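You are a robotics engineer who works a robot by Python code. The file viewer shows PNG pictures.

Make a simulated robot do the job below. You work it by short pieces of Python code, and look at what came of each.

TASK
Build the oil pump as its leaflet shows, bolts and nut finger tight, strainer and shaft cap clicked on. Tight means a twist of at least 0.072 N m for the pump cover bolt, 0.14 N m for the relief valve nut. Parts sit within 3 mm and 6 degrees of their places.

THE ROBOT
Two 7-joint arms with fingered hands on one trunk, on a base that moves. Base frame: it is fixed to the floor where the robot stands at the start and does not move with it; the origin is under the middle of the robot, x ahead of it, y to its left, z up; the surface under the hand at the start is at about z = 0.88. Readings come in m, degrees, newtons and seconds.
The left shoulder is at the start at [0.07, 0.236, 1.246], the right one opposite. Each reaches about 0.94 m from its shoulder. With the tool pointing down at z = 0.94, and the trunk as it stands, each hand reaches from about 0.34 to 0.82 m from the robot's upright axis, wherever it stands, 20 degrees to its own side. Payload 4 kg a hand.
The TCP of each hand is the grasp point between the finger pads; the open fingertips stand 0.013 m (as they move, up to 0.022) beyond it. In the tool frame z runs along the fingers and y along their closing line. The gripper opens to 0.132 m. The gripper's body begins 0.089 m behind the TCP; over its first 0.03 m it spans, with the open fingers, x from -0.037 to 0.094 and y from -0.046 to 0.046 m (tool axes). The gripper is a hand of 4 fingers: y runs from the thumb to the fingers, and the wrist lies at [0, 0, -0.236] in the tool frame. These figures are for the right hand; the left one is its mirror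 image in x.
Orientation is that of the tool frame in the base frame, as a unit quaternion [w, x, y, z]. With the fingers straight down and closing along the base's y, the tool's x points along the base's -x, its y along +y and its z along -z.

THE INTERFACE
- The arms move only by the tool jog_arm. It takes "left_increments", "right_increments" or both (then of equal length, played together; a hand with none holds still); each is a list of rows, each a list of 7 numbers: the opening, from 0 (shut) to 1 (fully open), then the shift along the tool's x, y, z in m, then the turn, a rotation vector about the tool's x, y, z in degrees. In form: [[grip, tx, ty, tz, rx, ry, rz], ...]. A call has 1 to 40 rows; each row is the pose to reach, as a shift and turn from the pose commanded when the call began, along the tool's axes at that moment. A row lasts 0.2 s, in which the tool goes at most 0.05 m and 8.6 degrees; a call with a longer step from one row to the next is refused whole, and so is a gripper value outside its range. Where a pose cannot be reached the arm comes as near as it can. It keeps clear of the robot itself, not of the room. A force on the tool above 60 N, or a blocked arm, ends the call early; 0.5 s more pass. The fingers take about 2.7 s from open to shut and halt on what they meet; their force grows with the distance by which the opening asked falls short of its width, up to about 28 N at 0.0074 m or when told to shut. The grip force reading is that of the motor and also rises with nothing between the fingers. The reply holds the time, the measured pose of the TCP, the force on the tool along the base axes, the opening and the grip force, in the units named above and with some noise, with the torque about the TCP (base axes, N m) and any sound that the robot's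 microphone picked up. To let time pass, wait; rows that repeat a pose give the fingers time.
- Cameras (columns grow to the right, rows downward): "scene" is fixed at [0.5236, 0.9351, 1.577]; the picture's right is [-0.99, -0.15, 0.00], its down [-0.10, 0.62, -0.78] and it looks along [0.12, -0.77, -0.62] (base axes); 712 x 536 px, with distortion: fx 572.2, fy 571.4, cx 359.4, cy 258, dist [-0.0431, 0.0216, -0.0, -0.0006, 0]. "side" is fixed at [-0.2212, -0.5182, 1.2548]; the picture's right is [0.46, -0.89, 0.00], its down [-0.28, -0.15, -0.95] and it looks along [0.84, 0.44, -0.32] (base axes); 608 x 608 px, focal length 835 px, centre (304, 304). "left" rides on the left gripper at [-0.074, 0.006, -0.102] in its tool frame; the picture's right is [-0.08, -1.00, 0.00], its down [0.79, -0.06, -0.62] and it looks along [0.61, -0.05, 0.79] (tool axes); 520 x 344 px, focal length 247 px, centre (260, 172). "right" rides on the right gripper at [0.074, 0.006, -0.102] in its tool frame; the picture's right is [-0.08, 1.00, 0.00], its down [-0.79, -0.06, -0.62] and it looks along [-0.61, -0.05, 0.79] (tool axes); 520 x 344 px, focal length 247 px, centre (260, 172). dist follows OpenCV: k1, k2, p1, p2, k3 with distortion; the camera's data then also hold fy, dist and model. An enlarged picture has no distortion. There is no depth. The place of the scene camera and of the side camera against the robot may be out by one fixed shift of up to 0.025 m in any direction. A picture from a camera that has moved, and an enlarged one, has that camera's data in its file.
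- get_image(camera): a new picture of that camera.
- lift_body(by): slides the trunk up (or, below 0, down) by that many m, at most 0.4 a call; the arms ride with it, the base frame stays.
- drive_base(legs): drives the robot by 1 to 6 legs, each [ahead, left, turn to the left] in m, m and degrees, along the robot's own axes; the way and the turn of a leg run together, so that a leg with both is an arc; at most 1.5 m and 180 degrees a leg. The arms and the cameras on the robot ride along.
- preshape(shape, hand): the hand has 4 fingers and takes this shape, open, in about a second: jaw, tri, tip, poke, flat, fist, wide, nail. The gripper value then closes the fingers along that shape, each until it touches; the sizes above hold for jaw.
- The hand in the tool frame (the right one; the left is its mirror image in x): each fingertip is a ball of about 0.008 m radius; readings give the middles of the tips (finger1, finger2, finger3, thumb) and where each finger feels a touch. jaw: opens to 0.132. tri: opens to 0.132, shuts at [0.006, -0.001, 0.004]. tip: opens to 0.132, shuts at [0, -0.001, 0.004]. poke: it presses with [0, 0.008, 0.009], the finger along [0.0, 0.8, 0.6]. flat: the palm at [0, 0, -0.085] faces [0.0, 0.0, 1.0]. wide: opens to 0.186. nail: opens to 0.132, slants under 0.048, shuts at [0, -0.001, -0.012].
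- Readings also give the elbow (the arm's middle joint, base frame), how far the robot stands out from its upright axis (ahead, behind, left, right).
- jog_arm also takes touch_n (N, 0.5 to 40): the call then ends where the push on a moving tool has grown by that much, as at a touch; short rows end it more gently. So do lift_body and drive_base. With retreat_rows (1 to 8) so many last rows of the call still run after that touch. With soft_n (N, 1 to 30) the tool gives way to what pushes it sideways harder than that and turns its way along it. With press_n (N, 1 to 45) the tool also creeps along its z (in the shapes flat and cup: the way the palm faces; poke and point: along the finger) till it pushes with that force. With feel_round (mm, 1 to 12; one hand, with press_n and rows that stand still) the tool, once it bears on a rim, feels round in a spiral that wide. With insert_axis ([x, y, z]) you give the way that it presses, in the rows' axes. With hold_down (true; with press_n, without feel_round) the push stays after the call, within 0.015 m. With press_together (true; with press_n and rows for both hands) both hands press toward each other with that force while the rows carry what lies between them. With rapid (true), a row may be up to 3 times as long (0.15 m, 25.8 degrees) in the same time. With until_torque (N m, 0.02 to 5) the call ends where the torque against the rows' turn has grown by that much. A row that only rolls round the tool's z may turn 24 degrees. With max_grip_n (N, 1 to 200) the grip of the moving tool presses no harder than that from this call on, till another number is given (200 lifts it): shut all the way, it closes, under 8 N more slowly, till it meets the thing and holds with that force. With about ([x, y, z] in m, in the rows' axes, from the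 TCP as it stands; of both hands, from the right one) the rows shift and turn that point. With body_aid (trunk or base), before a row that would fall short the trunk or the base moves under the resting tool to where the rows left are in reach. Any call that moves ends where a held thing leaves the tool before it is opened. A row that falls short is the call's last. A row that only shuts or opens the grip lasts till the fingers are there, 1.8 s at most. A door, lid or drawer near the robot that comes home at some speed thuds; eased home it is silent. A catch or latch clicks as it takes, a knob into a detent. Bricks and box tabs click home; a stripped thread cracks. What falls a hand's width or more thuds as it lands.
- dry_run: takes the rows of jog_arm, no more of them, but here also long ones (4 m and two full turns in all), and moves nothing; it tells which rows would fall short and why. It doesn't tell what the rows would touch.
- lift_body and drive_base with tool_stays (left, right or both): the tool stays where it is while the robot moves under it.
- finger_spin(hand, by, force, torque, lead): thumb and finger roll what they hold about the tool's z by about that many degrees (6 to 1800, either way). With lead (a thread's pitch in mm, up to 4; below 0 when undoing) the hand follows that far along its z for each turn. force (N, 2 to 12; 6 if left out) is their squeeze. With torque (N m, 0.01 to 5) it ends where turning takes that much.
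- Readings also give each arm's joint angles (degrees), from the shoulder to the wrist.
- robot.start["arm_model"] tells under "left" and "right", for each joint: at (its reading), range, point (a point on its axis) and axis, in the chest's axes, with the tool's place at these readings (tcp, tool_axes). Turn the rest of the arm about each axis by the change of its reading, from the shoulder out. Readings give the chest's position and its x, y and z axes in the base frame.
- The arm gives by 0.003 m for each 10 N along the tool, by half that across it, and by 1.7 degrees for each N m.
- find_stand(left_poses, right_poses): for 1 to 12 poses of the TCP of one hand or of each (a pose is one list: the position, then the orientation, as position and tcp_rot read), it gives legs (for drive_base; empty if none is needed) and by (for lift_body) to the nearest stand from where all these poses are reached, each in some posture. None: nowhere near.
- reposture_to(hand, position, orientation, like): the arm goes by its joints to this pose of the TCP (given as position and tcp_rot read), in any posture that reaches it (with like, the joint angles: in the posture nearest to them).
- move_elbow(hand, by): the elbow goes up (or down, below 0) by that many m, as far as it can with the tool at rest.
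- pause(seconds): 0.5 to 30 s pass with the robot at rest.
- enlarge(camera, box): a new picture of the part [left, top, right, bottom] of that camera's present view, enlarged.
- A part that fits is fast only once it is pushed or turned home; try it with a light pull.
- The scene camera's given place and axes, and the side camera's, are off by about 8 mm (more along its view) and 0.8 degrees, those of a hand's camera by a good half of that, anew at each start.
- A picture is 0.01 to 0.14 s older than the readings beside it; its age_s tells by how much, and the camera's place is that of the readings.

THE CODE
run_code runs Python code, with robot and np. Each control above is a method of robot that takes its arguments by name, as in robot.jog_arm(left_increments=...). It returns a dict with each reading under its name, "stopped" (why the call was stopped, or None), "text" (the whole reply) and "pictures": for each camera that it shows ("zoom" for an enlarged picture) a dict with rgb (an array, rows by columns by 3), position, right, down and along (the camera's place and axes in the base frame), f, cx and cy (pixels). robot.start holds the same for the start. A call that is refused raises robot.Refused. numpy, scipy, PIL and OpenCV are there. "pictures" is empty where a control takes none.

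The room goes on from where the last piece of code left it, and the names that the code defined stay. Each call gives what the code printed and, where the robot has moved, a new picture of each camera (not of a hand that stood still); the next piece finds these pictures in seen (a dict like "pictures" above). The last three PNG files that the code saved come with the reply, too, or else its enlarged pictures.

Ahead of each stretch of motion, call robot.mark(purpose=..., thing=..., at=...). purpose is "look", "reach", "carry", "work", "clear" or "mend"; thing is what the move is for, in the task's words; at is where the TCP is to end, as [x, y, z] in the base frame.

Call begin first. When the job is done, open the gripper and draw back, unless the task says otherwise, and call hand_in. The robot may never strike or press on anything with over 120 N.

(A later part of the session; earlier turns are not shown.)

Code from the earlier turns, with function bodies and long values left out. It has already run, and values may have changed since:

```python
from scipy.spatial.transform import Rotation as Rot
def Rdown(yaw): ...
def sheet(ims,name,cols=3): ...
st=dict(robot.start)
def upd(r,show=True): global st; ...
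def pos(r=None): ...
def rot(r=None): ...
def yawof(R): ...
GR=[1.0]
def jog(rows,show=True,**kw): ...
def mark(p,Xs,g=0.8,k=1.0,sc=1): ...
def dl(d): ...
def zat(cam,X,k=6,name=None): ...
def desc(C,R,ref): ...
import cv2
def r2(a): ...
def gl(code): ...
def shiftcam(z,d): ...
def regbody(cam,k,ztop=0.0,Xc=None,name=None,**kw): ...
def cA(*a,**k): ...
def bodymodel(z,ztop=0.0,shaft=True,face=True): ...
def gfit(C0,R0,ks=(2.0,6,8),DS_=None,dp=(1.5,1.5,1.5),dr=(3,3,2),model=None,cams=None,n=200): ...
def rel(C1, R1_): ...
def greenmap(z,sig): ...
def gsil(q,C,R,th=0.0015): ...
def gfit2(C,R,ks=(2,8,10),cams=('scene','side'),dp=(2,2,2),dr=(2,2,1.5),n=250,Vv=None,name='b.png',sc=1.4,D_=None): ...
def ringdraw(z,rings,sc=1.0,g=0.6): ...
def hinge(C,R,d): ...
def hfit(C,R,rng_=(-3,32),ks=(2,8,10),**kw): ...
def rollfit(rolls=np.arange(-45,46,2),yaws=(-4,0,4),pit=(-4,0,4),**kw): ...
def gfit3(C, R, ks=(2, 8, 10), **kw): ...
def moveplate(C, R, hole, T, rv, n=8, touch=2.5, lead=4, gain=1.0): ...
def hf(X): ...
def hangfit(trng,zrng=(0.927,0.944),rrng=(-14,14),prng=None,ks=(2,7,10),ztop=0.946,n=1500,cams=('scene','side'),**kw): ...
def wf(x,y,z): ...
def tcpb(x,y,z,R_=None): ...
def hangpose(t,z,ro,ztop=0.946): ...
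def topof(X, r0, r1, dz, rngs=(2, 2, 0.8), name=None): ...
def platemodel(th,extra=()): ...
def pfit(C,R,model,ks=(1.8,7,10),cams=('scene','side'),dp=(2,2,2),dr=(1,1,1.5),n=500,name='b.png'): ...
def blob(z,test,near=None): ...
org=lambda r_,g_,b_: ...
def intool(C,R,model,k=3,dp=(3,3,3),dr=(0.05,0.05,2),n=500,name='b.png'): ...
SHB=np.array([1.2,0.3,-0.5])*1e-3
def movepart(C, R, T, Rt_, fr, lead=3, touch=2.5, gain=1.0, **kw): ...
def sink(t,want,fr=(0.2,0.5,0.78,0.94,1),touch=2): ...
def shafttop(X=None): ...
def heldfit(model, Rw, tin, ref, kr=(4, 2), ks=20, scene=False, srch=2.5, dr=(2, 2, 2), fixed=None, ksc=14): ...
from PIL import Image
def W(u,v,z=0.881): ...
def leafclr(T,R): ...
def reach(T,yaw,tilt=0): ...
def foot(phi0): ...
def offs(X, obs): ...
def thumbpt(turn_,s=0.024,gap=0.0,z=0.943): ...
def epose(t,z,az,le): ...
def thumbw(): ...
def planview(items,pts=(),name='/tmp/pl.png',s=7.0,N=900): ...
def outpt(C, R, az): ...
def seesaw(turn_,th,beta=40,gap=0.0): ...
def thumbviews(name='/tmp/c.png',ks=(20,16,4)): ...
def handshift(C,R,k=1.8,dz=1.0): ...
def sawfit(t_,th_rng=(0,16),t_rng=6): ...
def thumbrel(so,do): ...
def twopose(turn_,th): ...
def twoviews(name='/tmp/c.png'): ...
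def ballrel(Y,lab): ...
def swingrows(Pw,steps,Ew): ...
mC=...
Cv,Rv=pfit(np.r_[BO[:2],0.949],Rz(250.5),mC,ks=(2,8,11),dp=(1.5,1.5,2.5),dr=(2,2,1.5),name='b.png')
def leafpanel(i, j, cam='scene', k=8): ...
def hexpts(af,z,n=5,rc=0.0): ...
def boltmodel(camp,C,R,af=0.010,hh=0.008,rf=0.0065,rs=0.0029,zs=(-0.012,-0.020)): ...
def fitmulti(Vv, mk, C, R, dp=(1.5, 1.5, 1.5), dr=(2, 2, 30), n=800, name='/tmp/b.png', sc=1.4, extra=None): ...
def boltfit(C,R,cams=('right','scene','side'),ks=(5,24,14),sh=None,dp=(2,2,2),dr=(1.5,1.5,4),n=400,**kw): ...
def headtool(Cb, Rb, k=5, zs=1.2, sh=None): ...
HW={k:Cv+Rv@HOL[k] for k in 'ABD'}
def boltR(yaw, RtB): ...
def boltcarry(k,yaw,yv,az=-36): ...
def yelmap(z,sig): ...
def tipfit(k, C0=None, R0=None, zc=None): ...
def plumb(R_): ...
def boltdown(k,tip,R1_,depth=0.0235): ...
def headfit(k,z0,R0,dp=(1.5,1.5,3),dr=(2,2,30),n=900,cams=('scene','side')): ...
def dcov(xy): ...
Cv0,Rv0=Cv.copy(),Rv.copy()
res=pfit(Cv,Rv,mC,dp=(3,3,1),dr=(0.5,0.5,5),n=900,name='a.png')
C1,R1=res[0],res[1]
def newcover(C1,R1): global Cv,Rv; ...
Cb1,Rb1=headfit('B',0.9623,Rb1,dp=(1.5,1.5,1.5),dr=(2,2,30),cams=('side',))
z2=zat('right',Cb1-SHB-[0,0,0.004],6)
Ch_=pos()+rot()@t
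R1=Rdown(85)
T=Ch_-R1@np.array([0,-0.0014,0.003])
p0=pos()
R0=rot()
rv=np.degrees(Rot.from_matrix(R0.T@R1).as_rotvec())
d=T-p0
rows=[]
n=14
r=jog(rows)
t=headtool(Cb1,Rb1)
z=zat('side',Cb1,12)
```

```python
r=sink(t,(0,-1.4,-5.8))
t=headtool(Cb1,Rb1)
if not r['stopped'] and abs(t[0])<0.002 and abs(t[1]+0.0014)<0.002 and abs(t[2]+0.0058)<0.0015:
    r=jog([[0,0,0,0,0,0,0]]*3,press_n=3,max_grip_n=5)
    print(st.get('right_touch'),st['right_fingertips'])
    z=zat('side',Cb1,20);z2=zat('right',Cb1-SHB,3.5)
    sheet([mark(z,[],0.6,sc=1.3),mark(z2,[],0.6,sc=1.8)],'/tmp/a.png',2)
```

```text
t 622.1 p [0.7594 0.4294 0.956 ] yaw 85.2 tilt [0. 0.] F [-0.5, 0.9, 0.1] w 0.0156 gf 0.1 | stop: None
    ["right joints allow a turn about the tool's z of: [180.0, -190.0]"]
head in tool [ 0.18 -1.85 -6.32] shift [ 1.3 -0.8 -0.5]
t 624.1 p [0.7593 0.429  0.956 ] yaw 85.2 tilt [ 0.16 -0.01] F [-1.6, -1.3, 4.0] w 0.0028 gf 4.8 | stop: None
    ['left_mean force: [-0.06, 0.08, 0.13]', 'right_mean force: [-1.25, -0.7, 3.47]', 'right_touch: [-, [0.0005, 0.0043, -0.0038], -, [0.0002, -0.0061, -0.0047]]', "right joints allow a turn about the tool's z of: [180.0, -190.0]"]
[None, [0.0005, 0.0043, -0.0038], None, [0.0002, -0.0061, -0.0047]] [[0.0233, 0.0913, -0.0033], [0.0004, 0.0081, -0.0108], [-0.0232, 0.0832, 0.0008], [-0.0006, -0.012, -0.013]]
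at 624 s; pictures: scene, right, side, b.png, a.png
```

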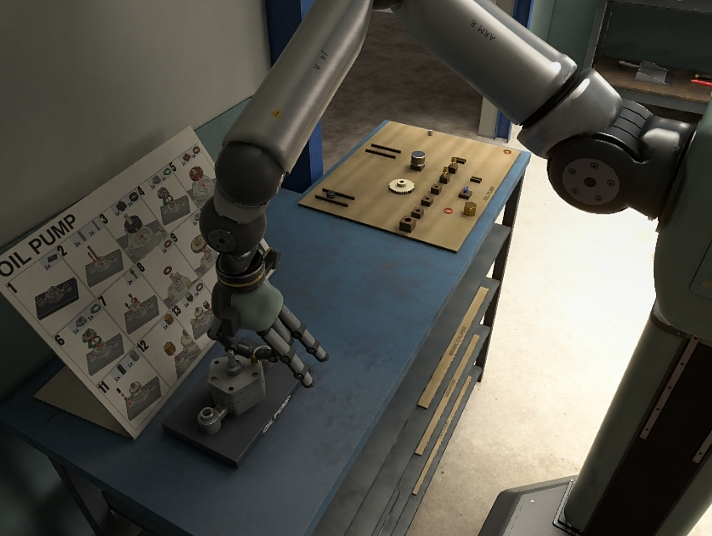

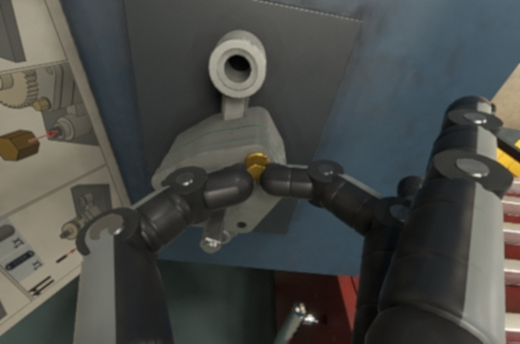

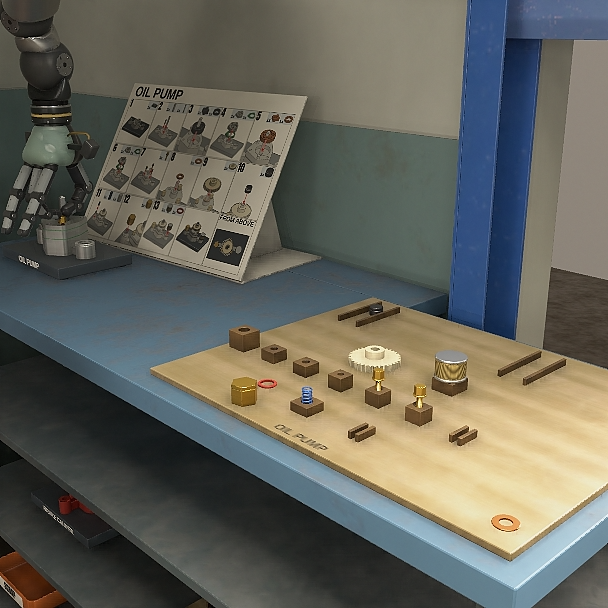

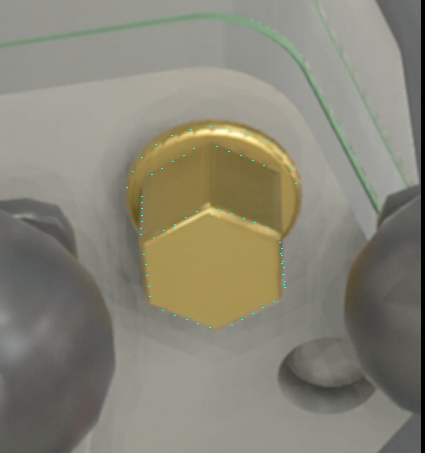

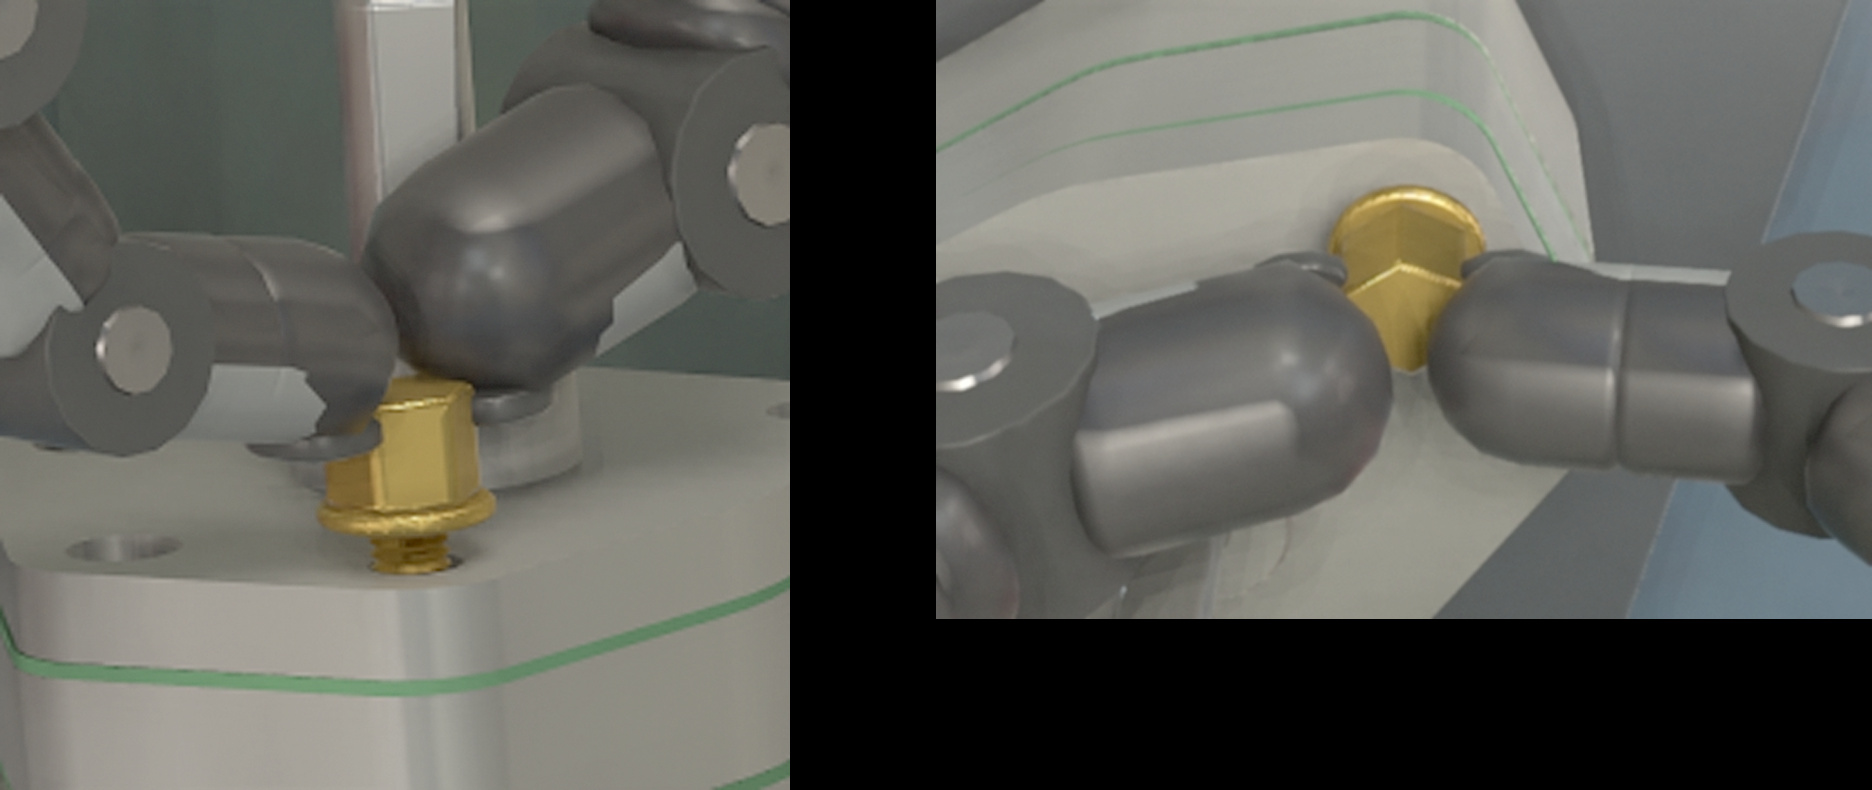

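```python
robot.mark(purpose='work',thing='pump cover bolt',at=[0.760,0.429,0.956])
print(robot.dry_run(right_increments=[[0,0,0,0,0,0,a] for a in (16,32,48,64,80,96)])['text'][:300])
rows=[[0,0,0,0,0,0,float(a)] for a in (8,22,38,54,70,85,96)]
try: r=jog(rows,press_n=3,until_torque=0.06,about=[0,-0.0014,0])
except robot.Refused as e: print('refused',e)
print(st['right_ft_torque'],st['right_fingertips'])
z=zat('side',Cb1,20);z2=zat('right',Cb1-SHB,3.5)
sheet([mark(z,[],0.6,sc=1.3),mark(z2,[],0.6,sc=1.8)],'/tmp/a.png',2)
```

```text
every row is in reach
right fingertips at the last pose, as now bent (base frame): [[0.754, 0.523, 0.958], [0.761, 0.437, 0.966], [0.798, 0.507, 0.954], [0.757, 0.417, 0.968]]
t 625.9 p [0.7611 0.4303 0.9556] yaw -10.9 tilt [0. 0.] F [-0.4, -1.7, 3.1] w 0.0022 gf 5.2 | stop: None
    ['right_touch: [-, [-0.001, 0.0029, -0.0043], -, [0.0006, -0.0067, -0.0041]]', "right joints allow a turn about the tool's z of: [80.0, -280.0]"]
[-0.01, 0.01, -0.01] [[0.0233, 0.0913, -0.0033], [0.0004, 0.0081, -0.0108], [-0.023, 0.0824, 0.0019], [-0.0006, -0.012, -0.013]]
at 626 s; pictures: scene, right, side, a.png
```

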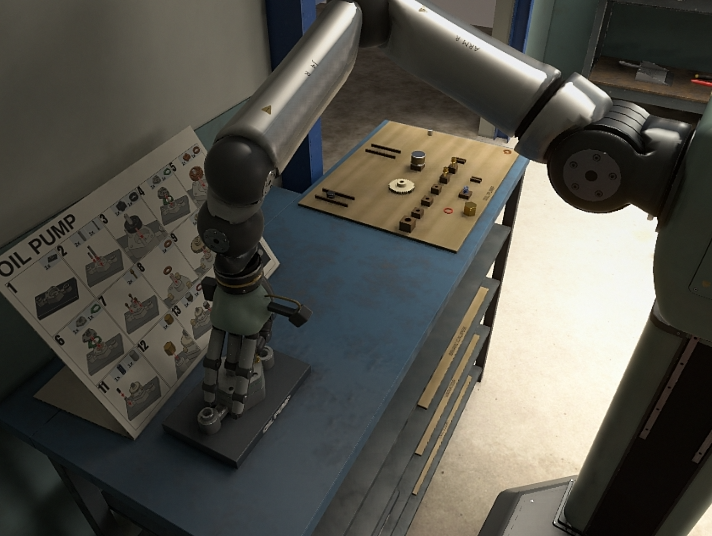

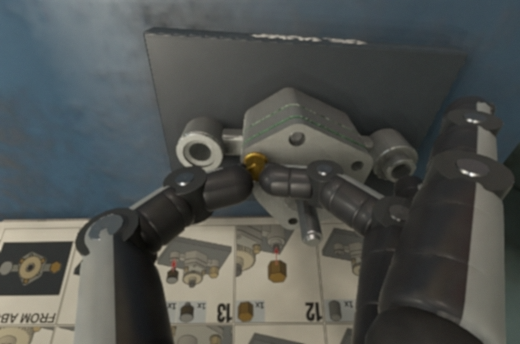

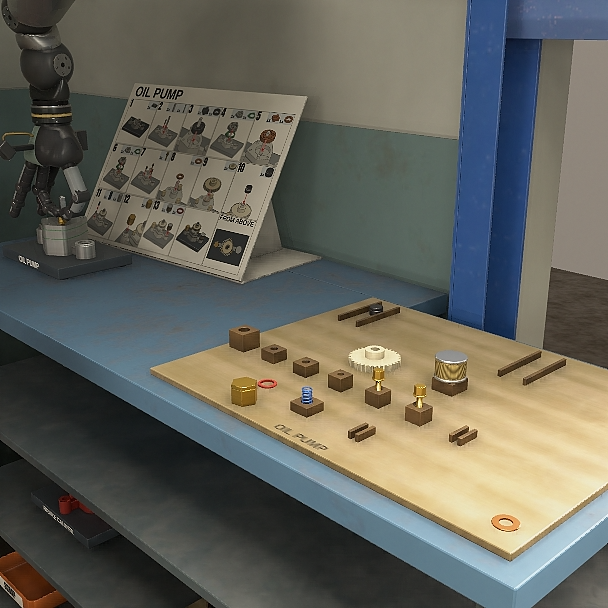

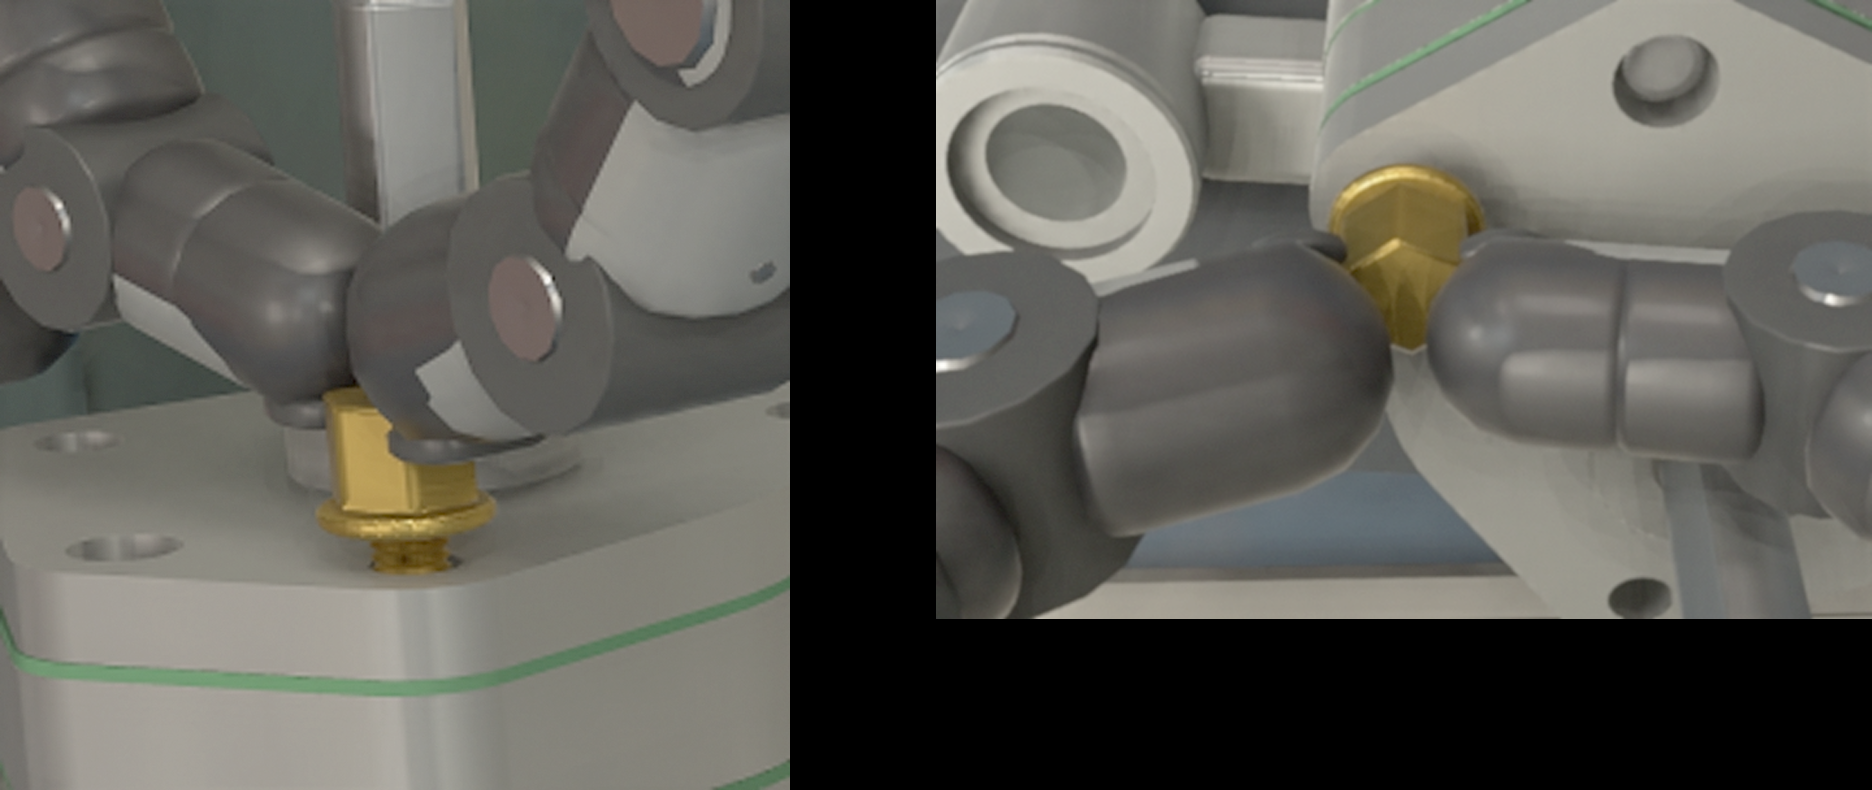

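```python
EASE=(0.1,0.3,0.51,0.72,0.91,1.0)
def strokes(yhi,ylo,n,wo=0.011,press=3,until=0.06,grip=5,pitch=0.00125,ab=(0,-0.0014,0),held=True,ease=EASE,finish=True):
    y0=yawof(rot());y0+=360*round(((yhi+ylo)/2-y0)/360);rows=[];y=y0;dz=0;go_=wo/0.132
    row=lambda g,y,dz:[float(g),0,0,float(dz),0,0,float(y0-y)]
    def sweep(g,ya,yb,z0,z1):
        m=abs(yb-ya);fr=ease if m>75 else (0.2,0.5,0.8,1) if m>40 else (0.5,1) if m>12 else (1,)
        return [row(g,ya+(yb-ya)*f,z0+(z1-z0)*f) for f in fr]
    if held and finish and y-ylo>3: rows+=sweep(0,y,ylo,0,0);y=ylo
    for i in range(n):
        if held or i: rows.append(row(go_,y,dz))
        if abs(yhi-y)>1.5: rows+=sweep(go_,y,yhi,dz,dz)
        else: yhi_=y
        ys=yhi if abs(yhi-y)>1.5 else y
        rows.append(row(0,ys,dz));d1=dz+pitch*(ys-ylo+8)/360
        rows+=sweep(0,ys,ylo,dz,d1);y=ylo;dz=d1
    r=jog(rows,press_n=press,until_torque=until,max_grip_n=grip,about=list(ab));print('torque',st['right_ft_torque'],'tips',(np.array(st['right_fingertips'])*1e3).round(0).tolist());return r
def boltview(k,zz=0.957):
    X=np.r_[HW[k][:2],zz];z=zat('side',X,20);z2=zat('right',X-SHB,3.5)
    sheet([mark(z,[],0.6,sc=1.3),mark(z2,[],0.6,sc=1.8)],'/tmp/a.png',2)
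r=strokes(93,-17,1)
boltview('B',Cb1[2])
```

```text
t 631.4 p [0.7618 0.4304 0.9551] yaw -16.9 tilt [-0.02 -0.11] F [-1.5, -0.6, 2.5] w 0.006 gf 5.2 | stop: None
    ['right_touch: [-, [-0.0004, 0.0048, -0.0047], -, [0.0027, -0.0073, -0.0046]]', "right joints allow a turn about the tool's z of: [70.0, -290.0]"]
torque [-0.01, -0.01, 0.02] tips [[23.0, 83.0, 1.0], [-0.0, 9.0, -11.0], [-23.0, 92.0, -3.0], [0.0, -13.0, -13.0]]
at 631 s; pictures: scene, right, side, a.png
```

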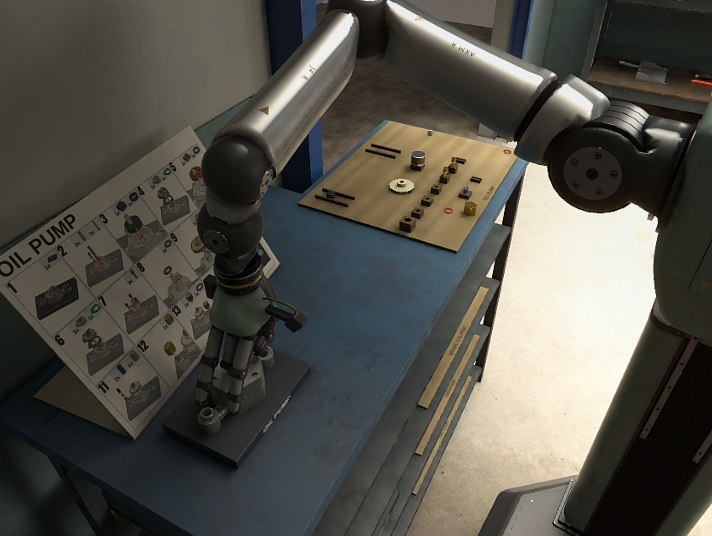

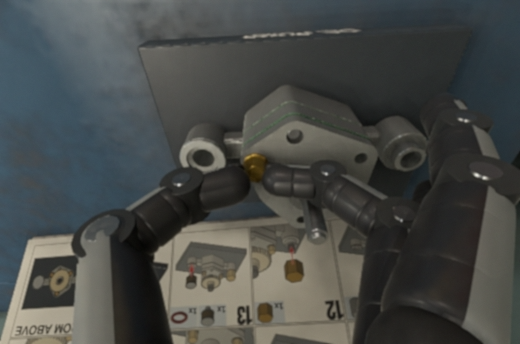

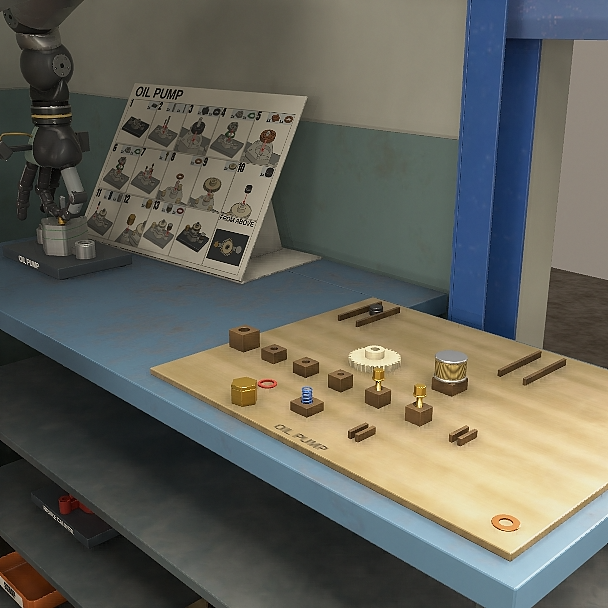

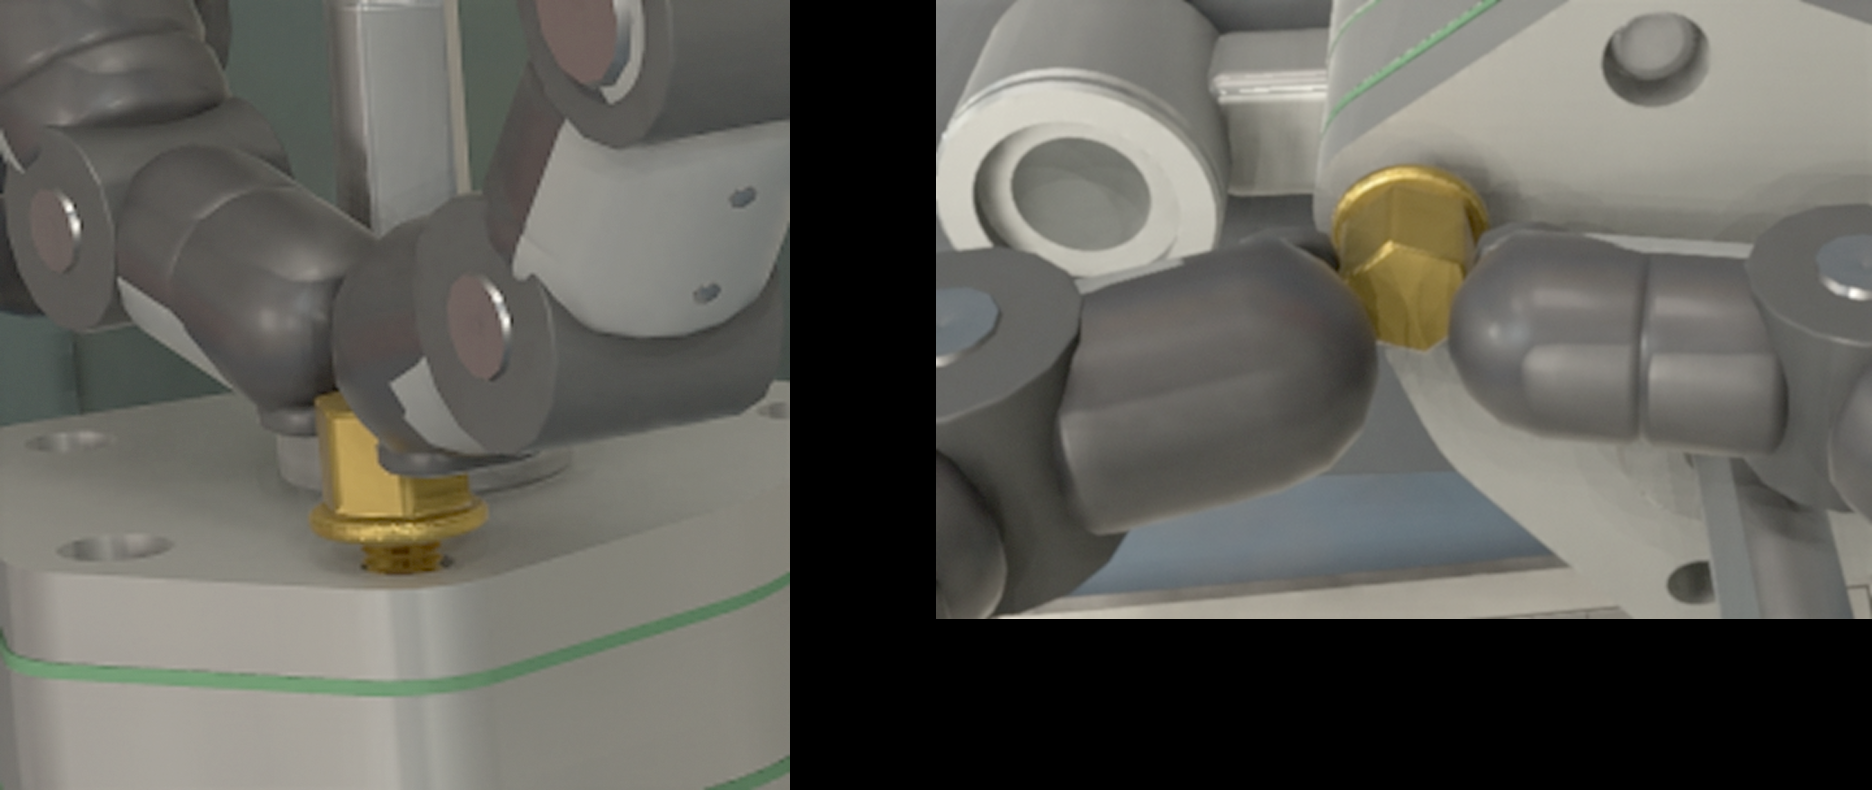

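```python
def ok():
    tc=st.get('right_touch');return (not st['stopped']) and 0.001<st['right_grip_width']<0.0095 and tc is not None and tc[1] is not None and tc[3] is not None
for i in range(2):
    r=strokes(93,-17,2,pitch=0.001)
    if not ok(): break
boltview('B',Cb1[2])
```

```text
t 641.0 p [0.7627 0.4292 0.954 ] yaw -17.1 tilt [ 0.18 -0.37] F [1.1, -1.6, 3.7] w 0.006 gf 4.3 | stop: None
    ['right_touch: [-, [-0.0005, 0.004, -0.0061], -, [0.001, -0.0056, -0.0053]]', "right joints allow a turn about the tool's z of: [70.0, -290.0]"]
torque [0.01, 0.01, 0.01] tips [[23.0, 86.0, 0.0], [0.0, 8.0, -12.0], [-23.0, 85.0, 1.0], [0.0, -13.0, -13.0]]
t 650.0 p [0.7605 0.4295 0.9531] yaw -16.8 tilt [ 0.08 -0.24] F [-1.5, -2.8, 1.9] w 0.0062 gf 5.6 | stop: None
    ['right_touch: [-, [-0.0014, 0.0044, -0.0063], -, [0.0019, -0.0073, -0.0056]]', "right joints allow a turn about the tool's z of: [70.0, -290.0]"]
torque [0.02, -0.01, 0.01] tips [[22.0, 91.0, -2.0], [-0.0, 10.0, -12.0], [-24.0, 83.0, 1.0], [0.0, -14.0, -13.0]]
at 650 s; pictures: scene, side, a.png
```

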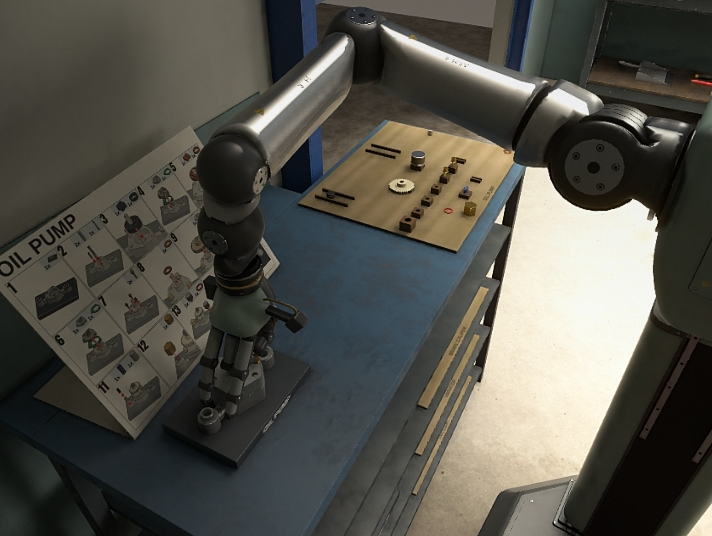

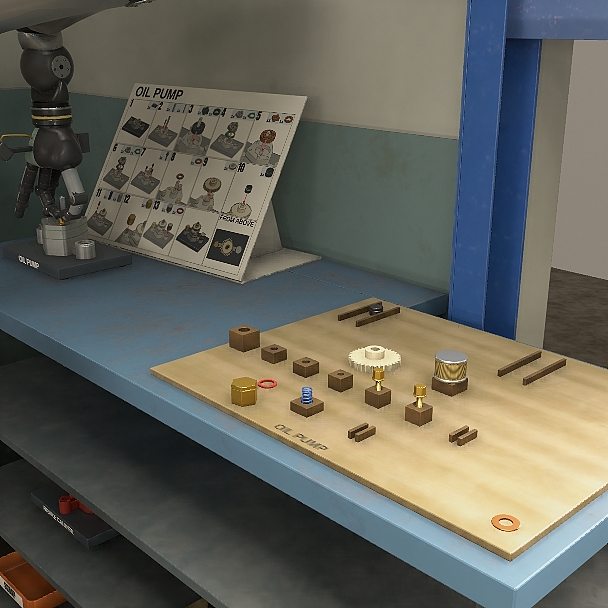

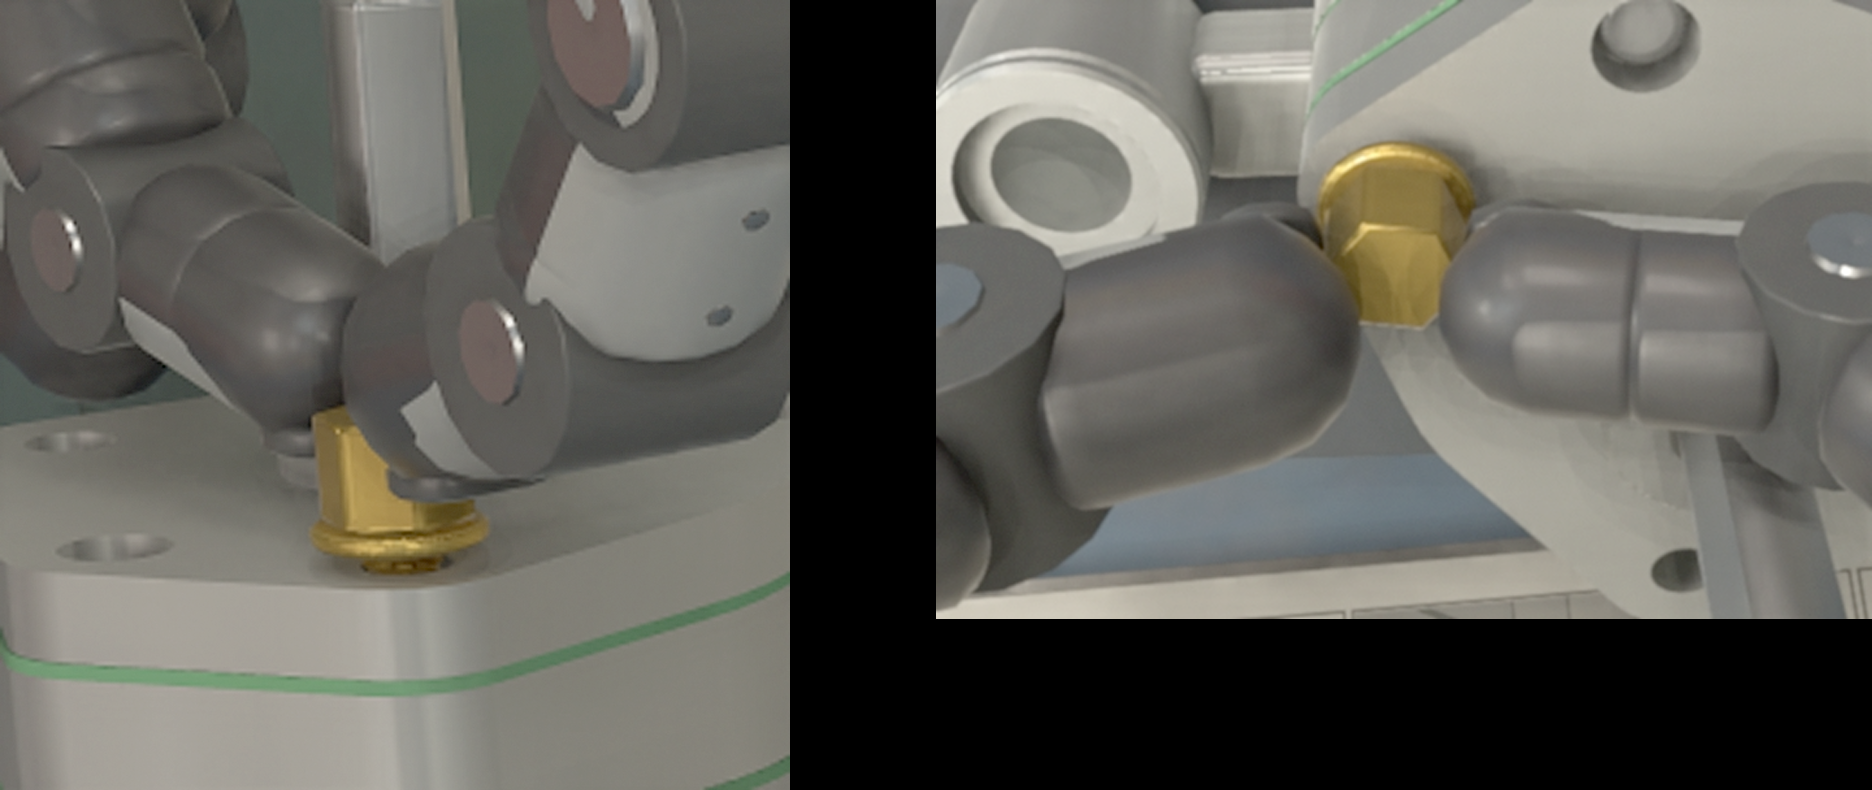

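```python
ims=[leafpanel(1,1,'side',10),leafpanel(1,2,'side',10),leafpanel(1,3,'side',10)]
print([np.shape(i) for i in ims])
sheet([cv2.resize(i,(640,int(640*i.shape[0]/i.shape[1]))) for i in ims],'/tmp/a.png',3)
```

```text
[(608, 608, 3), (608, 608, 3), (608, 608, 3)]
at 650 s; pictures: a.png
```

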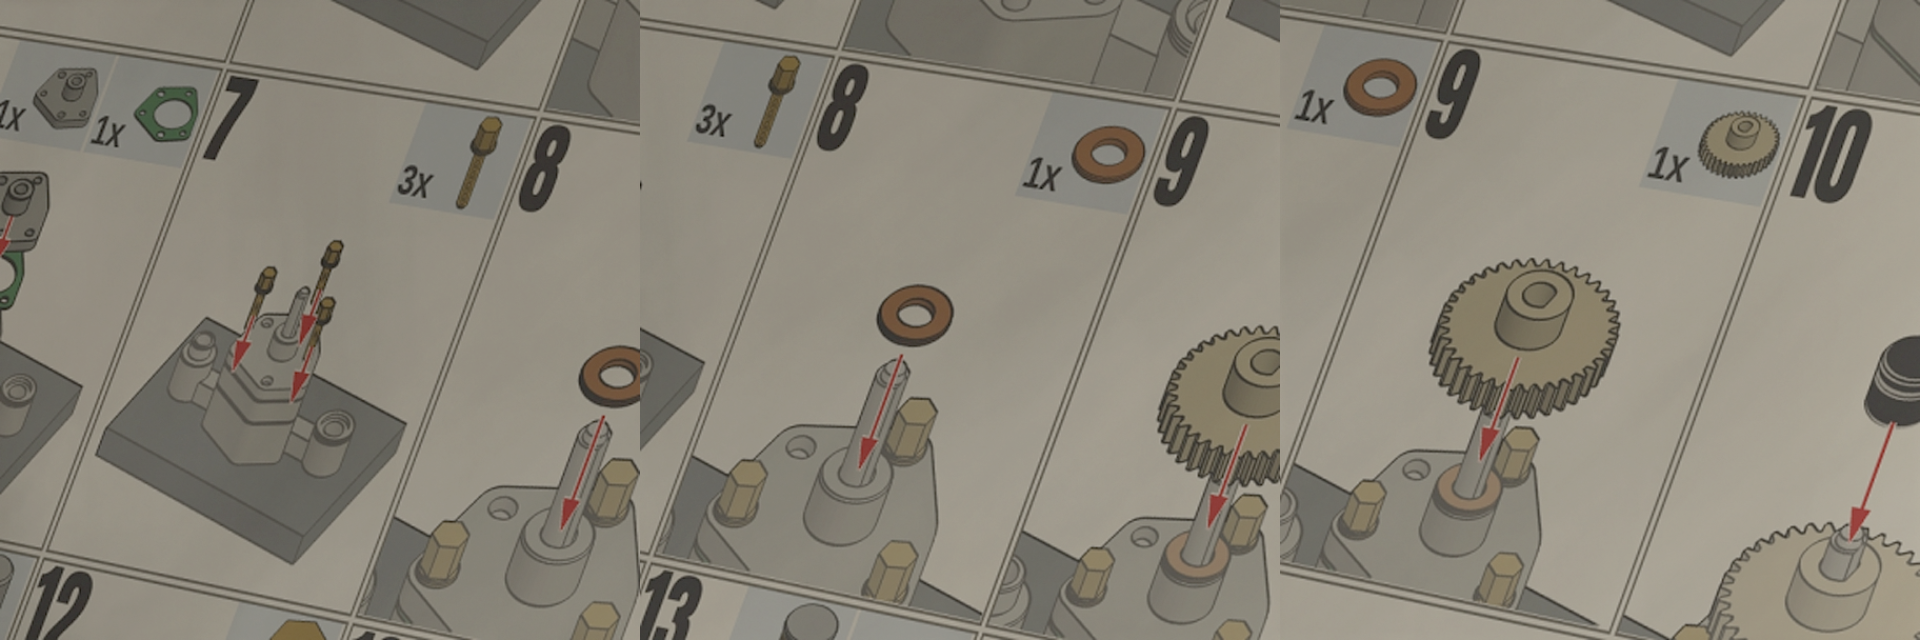

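```python
for i in range(2):
    r=strokes(93,-17,2,pitch=0.0008,until=0.05)
    if not ok(): break
boltview('B',Cb1[2])
```

```text
t 658.6 p [0.7613 0.4305 0.9504] yaw -17.0 tilt [ 0.23 -0.03] F [-1.0, -3.0, 3.9] w 0.0074 gf 5.0 | stop: None
    ['right_touch: [-, [-0.0012, 0.0036, -0.0102], -, [0.001, -0.0065, -0.0103]]', "right joints allow a turn about the tool's z of: [70.0, -280.0]"]
torque [-0.01, -0.02, 0.01] tips [[22.0, 82.0, 2.0], [0.0, 10.0, -12.0], [-23.0, 82.0, 2.0], [-0.0, -13.0, -13.0]]
t 667.1 p [0.7621 0.4308 0.9521] yaw -17.2 tilt [ 0.1  -0.13] F [0.1, -0.6, 5.3] w 0.0044 gf 5.1 | stop: None
    ['right_touch: [-, [0.0002, 0.0027, -0.0051], -, [-0.0002, -0.0076, -0.0056]]', "right joints allow a turn about the tool's z of: [70.0, -280.0]"]
torque [0.02, 0.03, 0.01] tips [[23.0, 82.0, 2.0], [-1.0, 8.0, -11.0], [-23.0, 82.0, 2.0], [-0.0, -13.0, -13.0]]
at 667 s; pictures: scene, side, a.png
```

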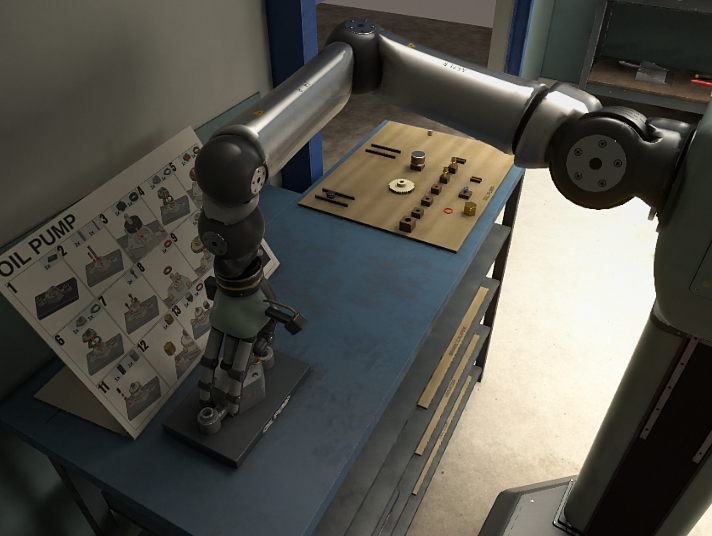

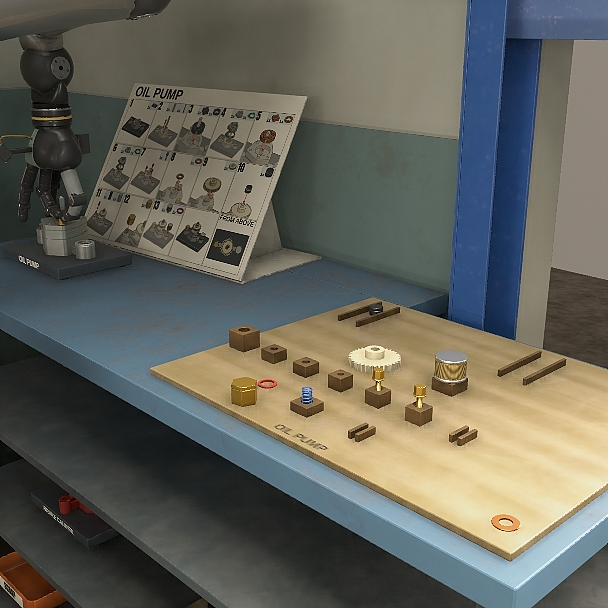

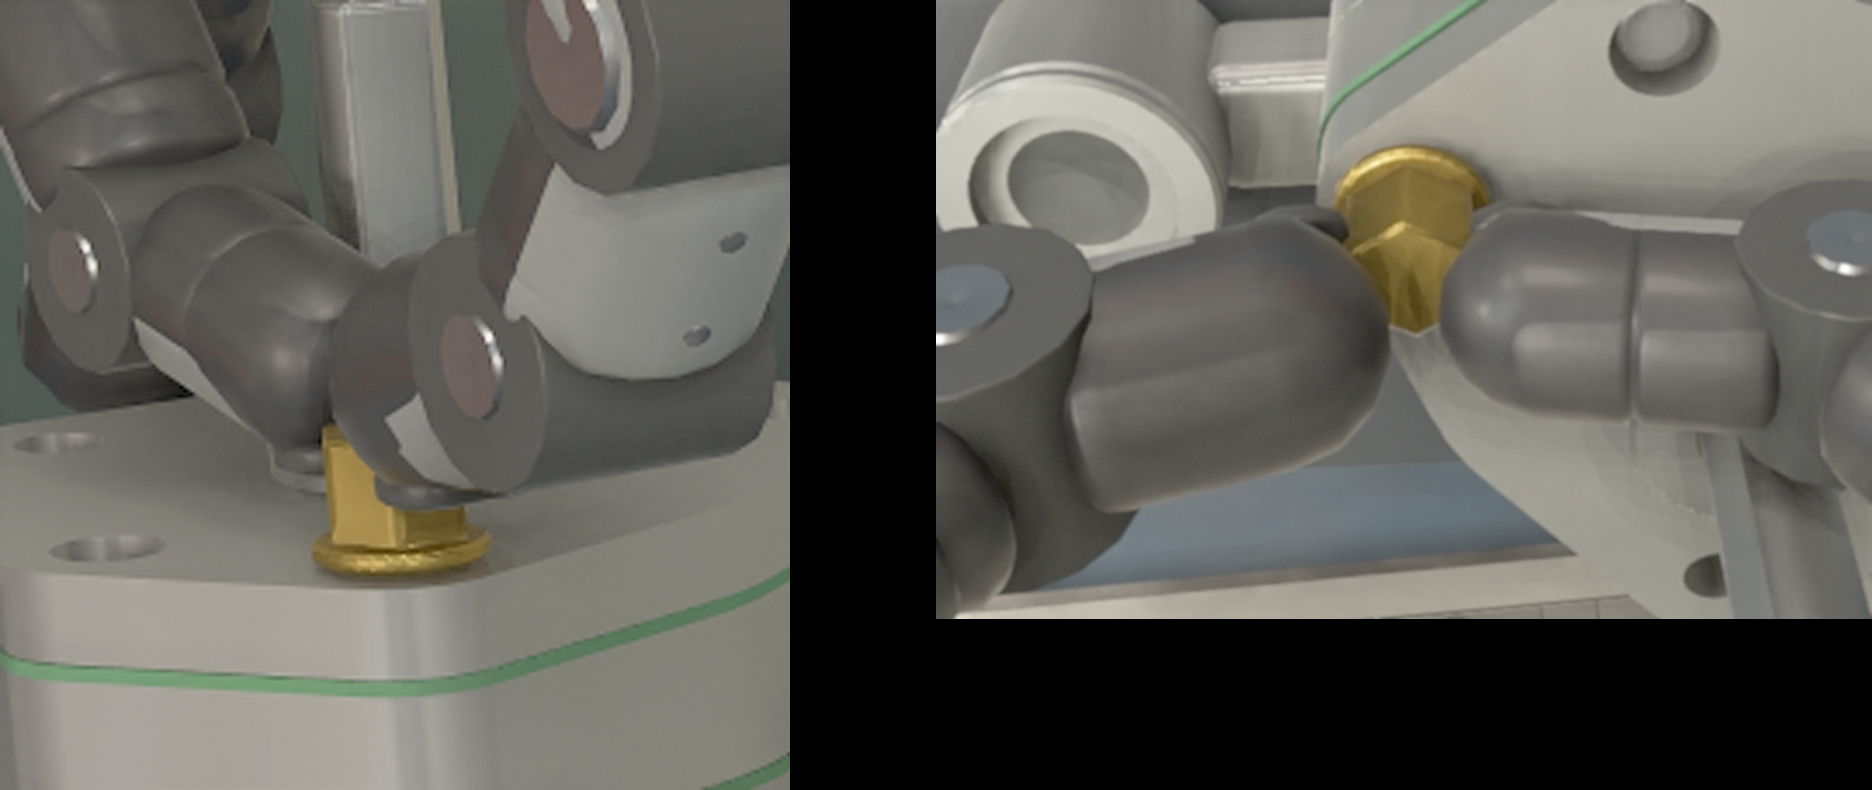

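```python
r=strokes(87,-15,1,pitch=0.0005,until=0.05,grip=6)
boltview('B',Cb1[2])
```

```text
t 671.9 p [0.7604 0.4304 0.9483] yaw -14.9 tilt [ 0.2  -0.26] F [0.2, -1.9, 3.7] w 0.0058 gf 5.7 | stop: None
    ['right_touch: [-, [0.0001, 0.0035, -0.005], -, [0.0014, -0.0057, -0.0046]]', "right joints allow a turn about the tool's z of: [80.0, -280.0]"]
torque [0.01, -0.01, 0.01] tips [[22.0, 78.0, 4.0], [-1.0, 8.0, -12.0], [-23.0, 81.0, 3.0], [0.0, -12.0, -13.0]]
at 672 s; pictures: scene, right, side, a.png
```

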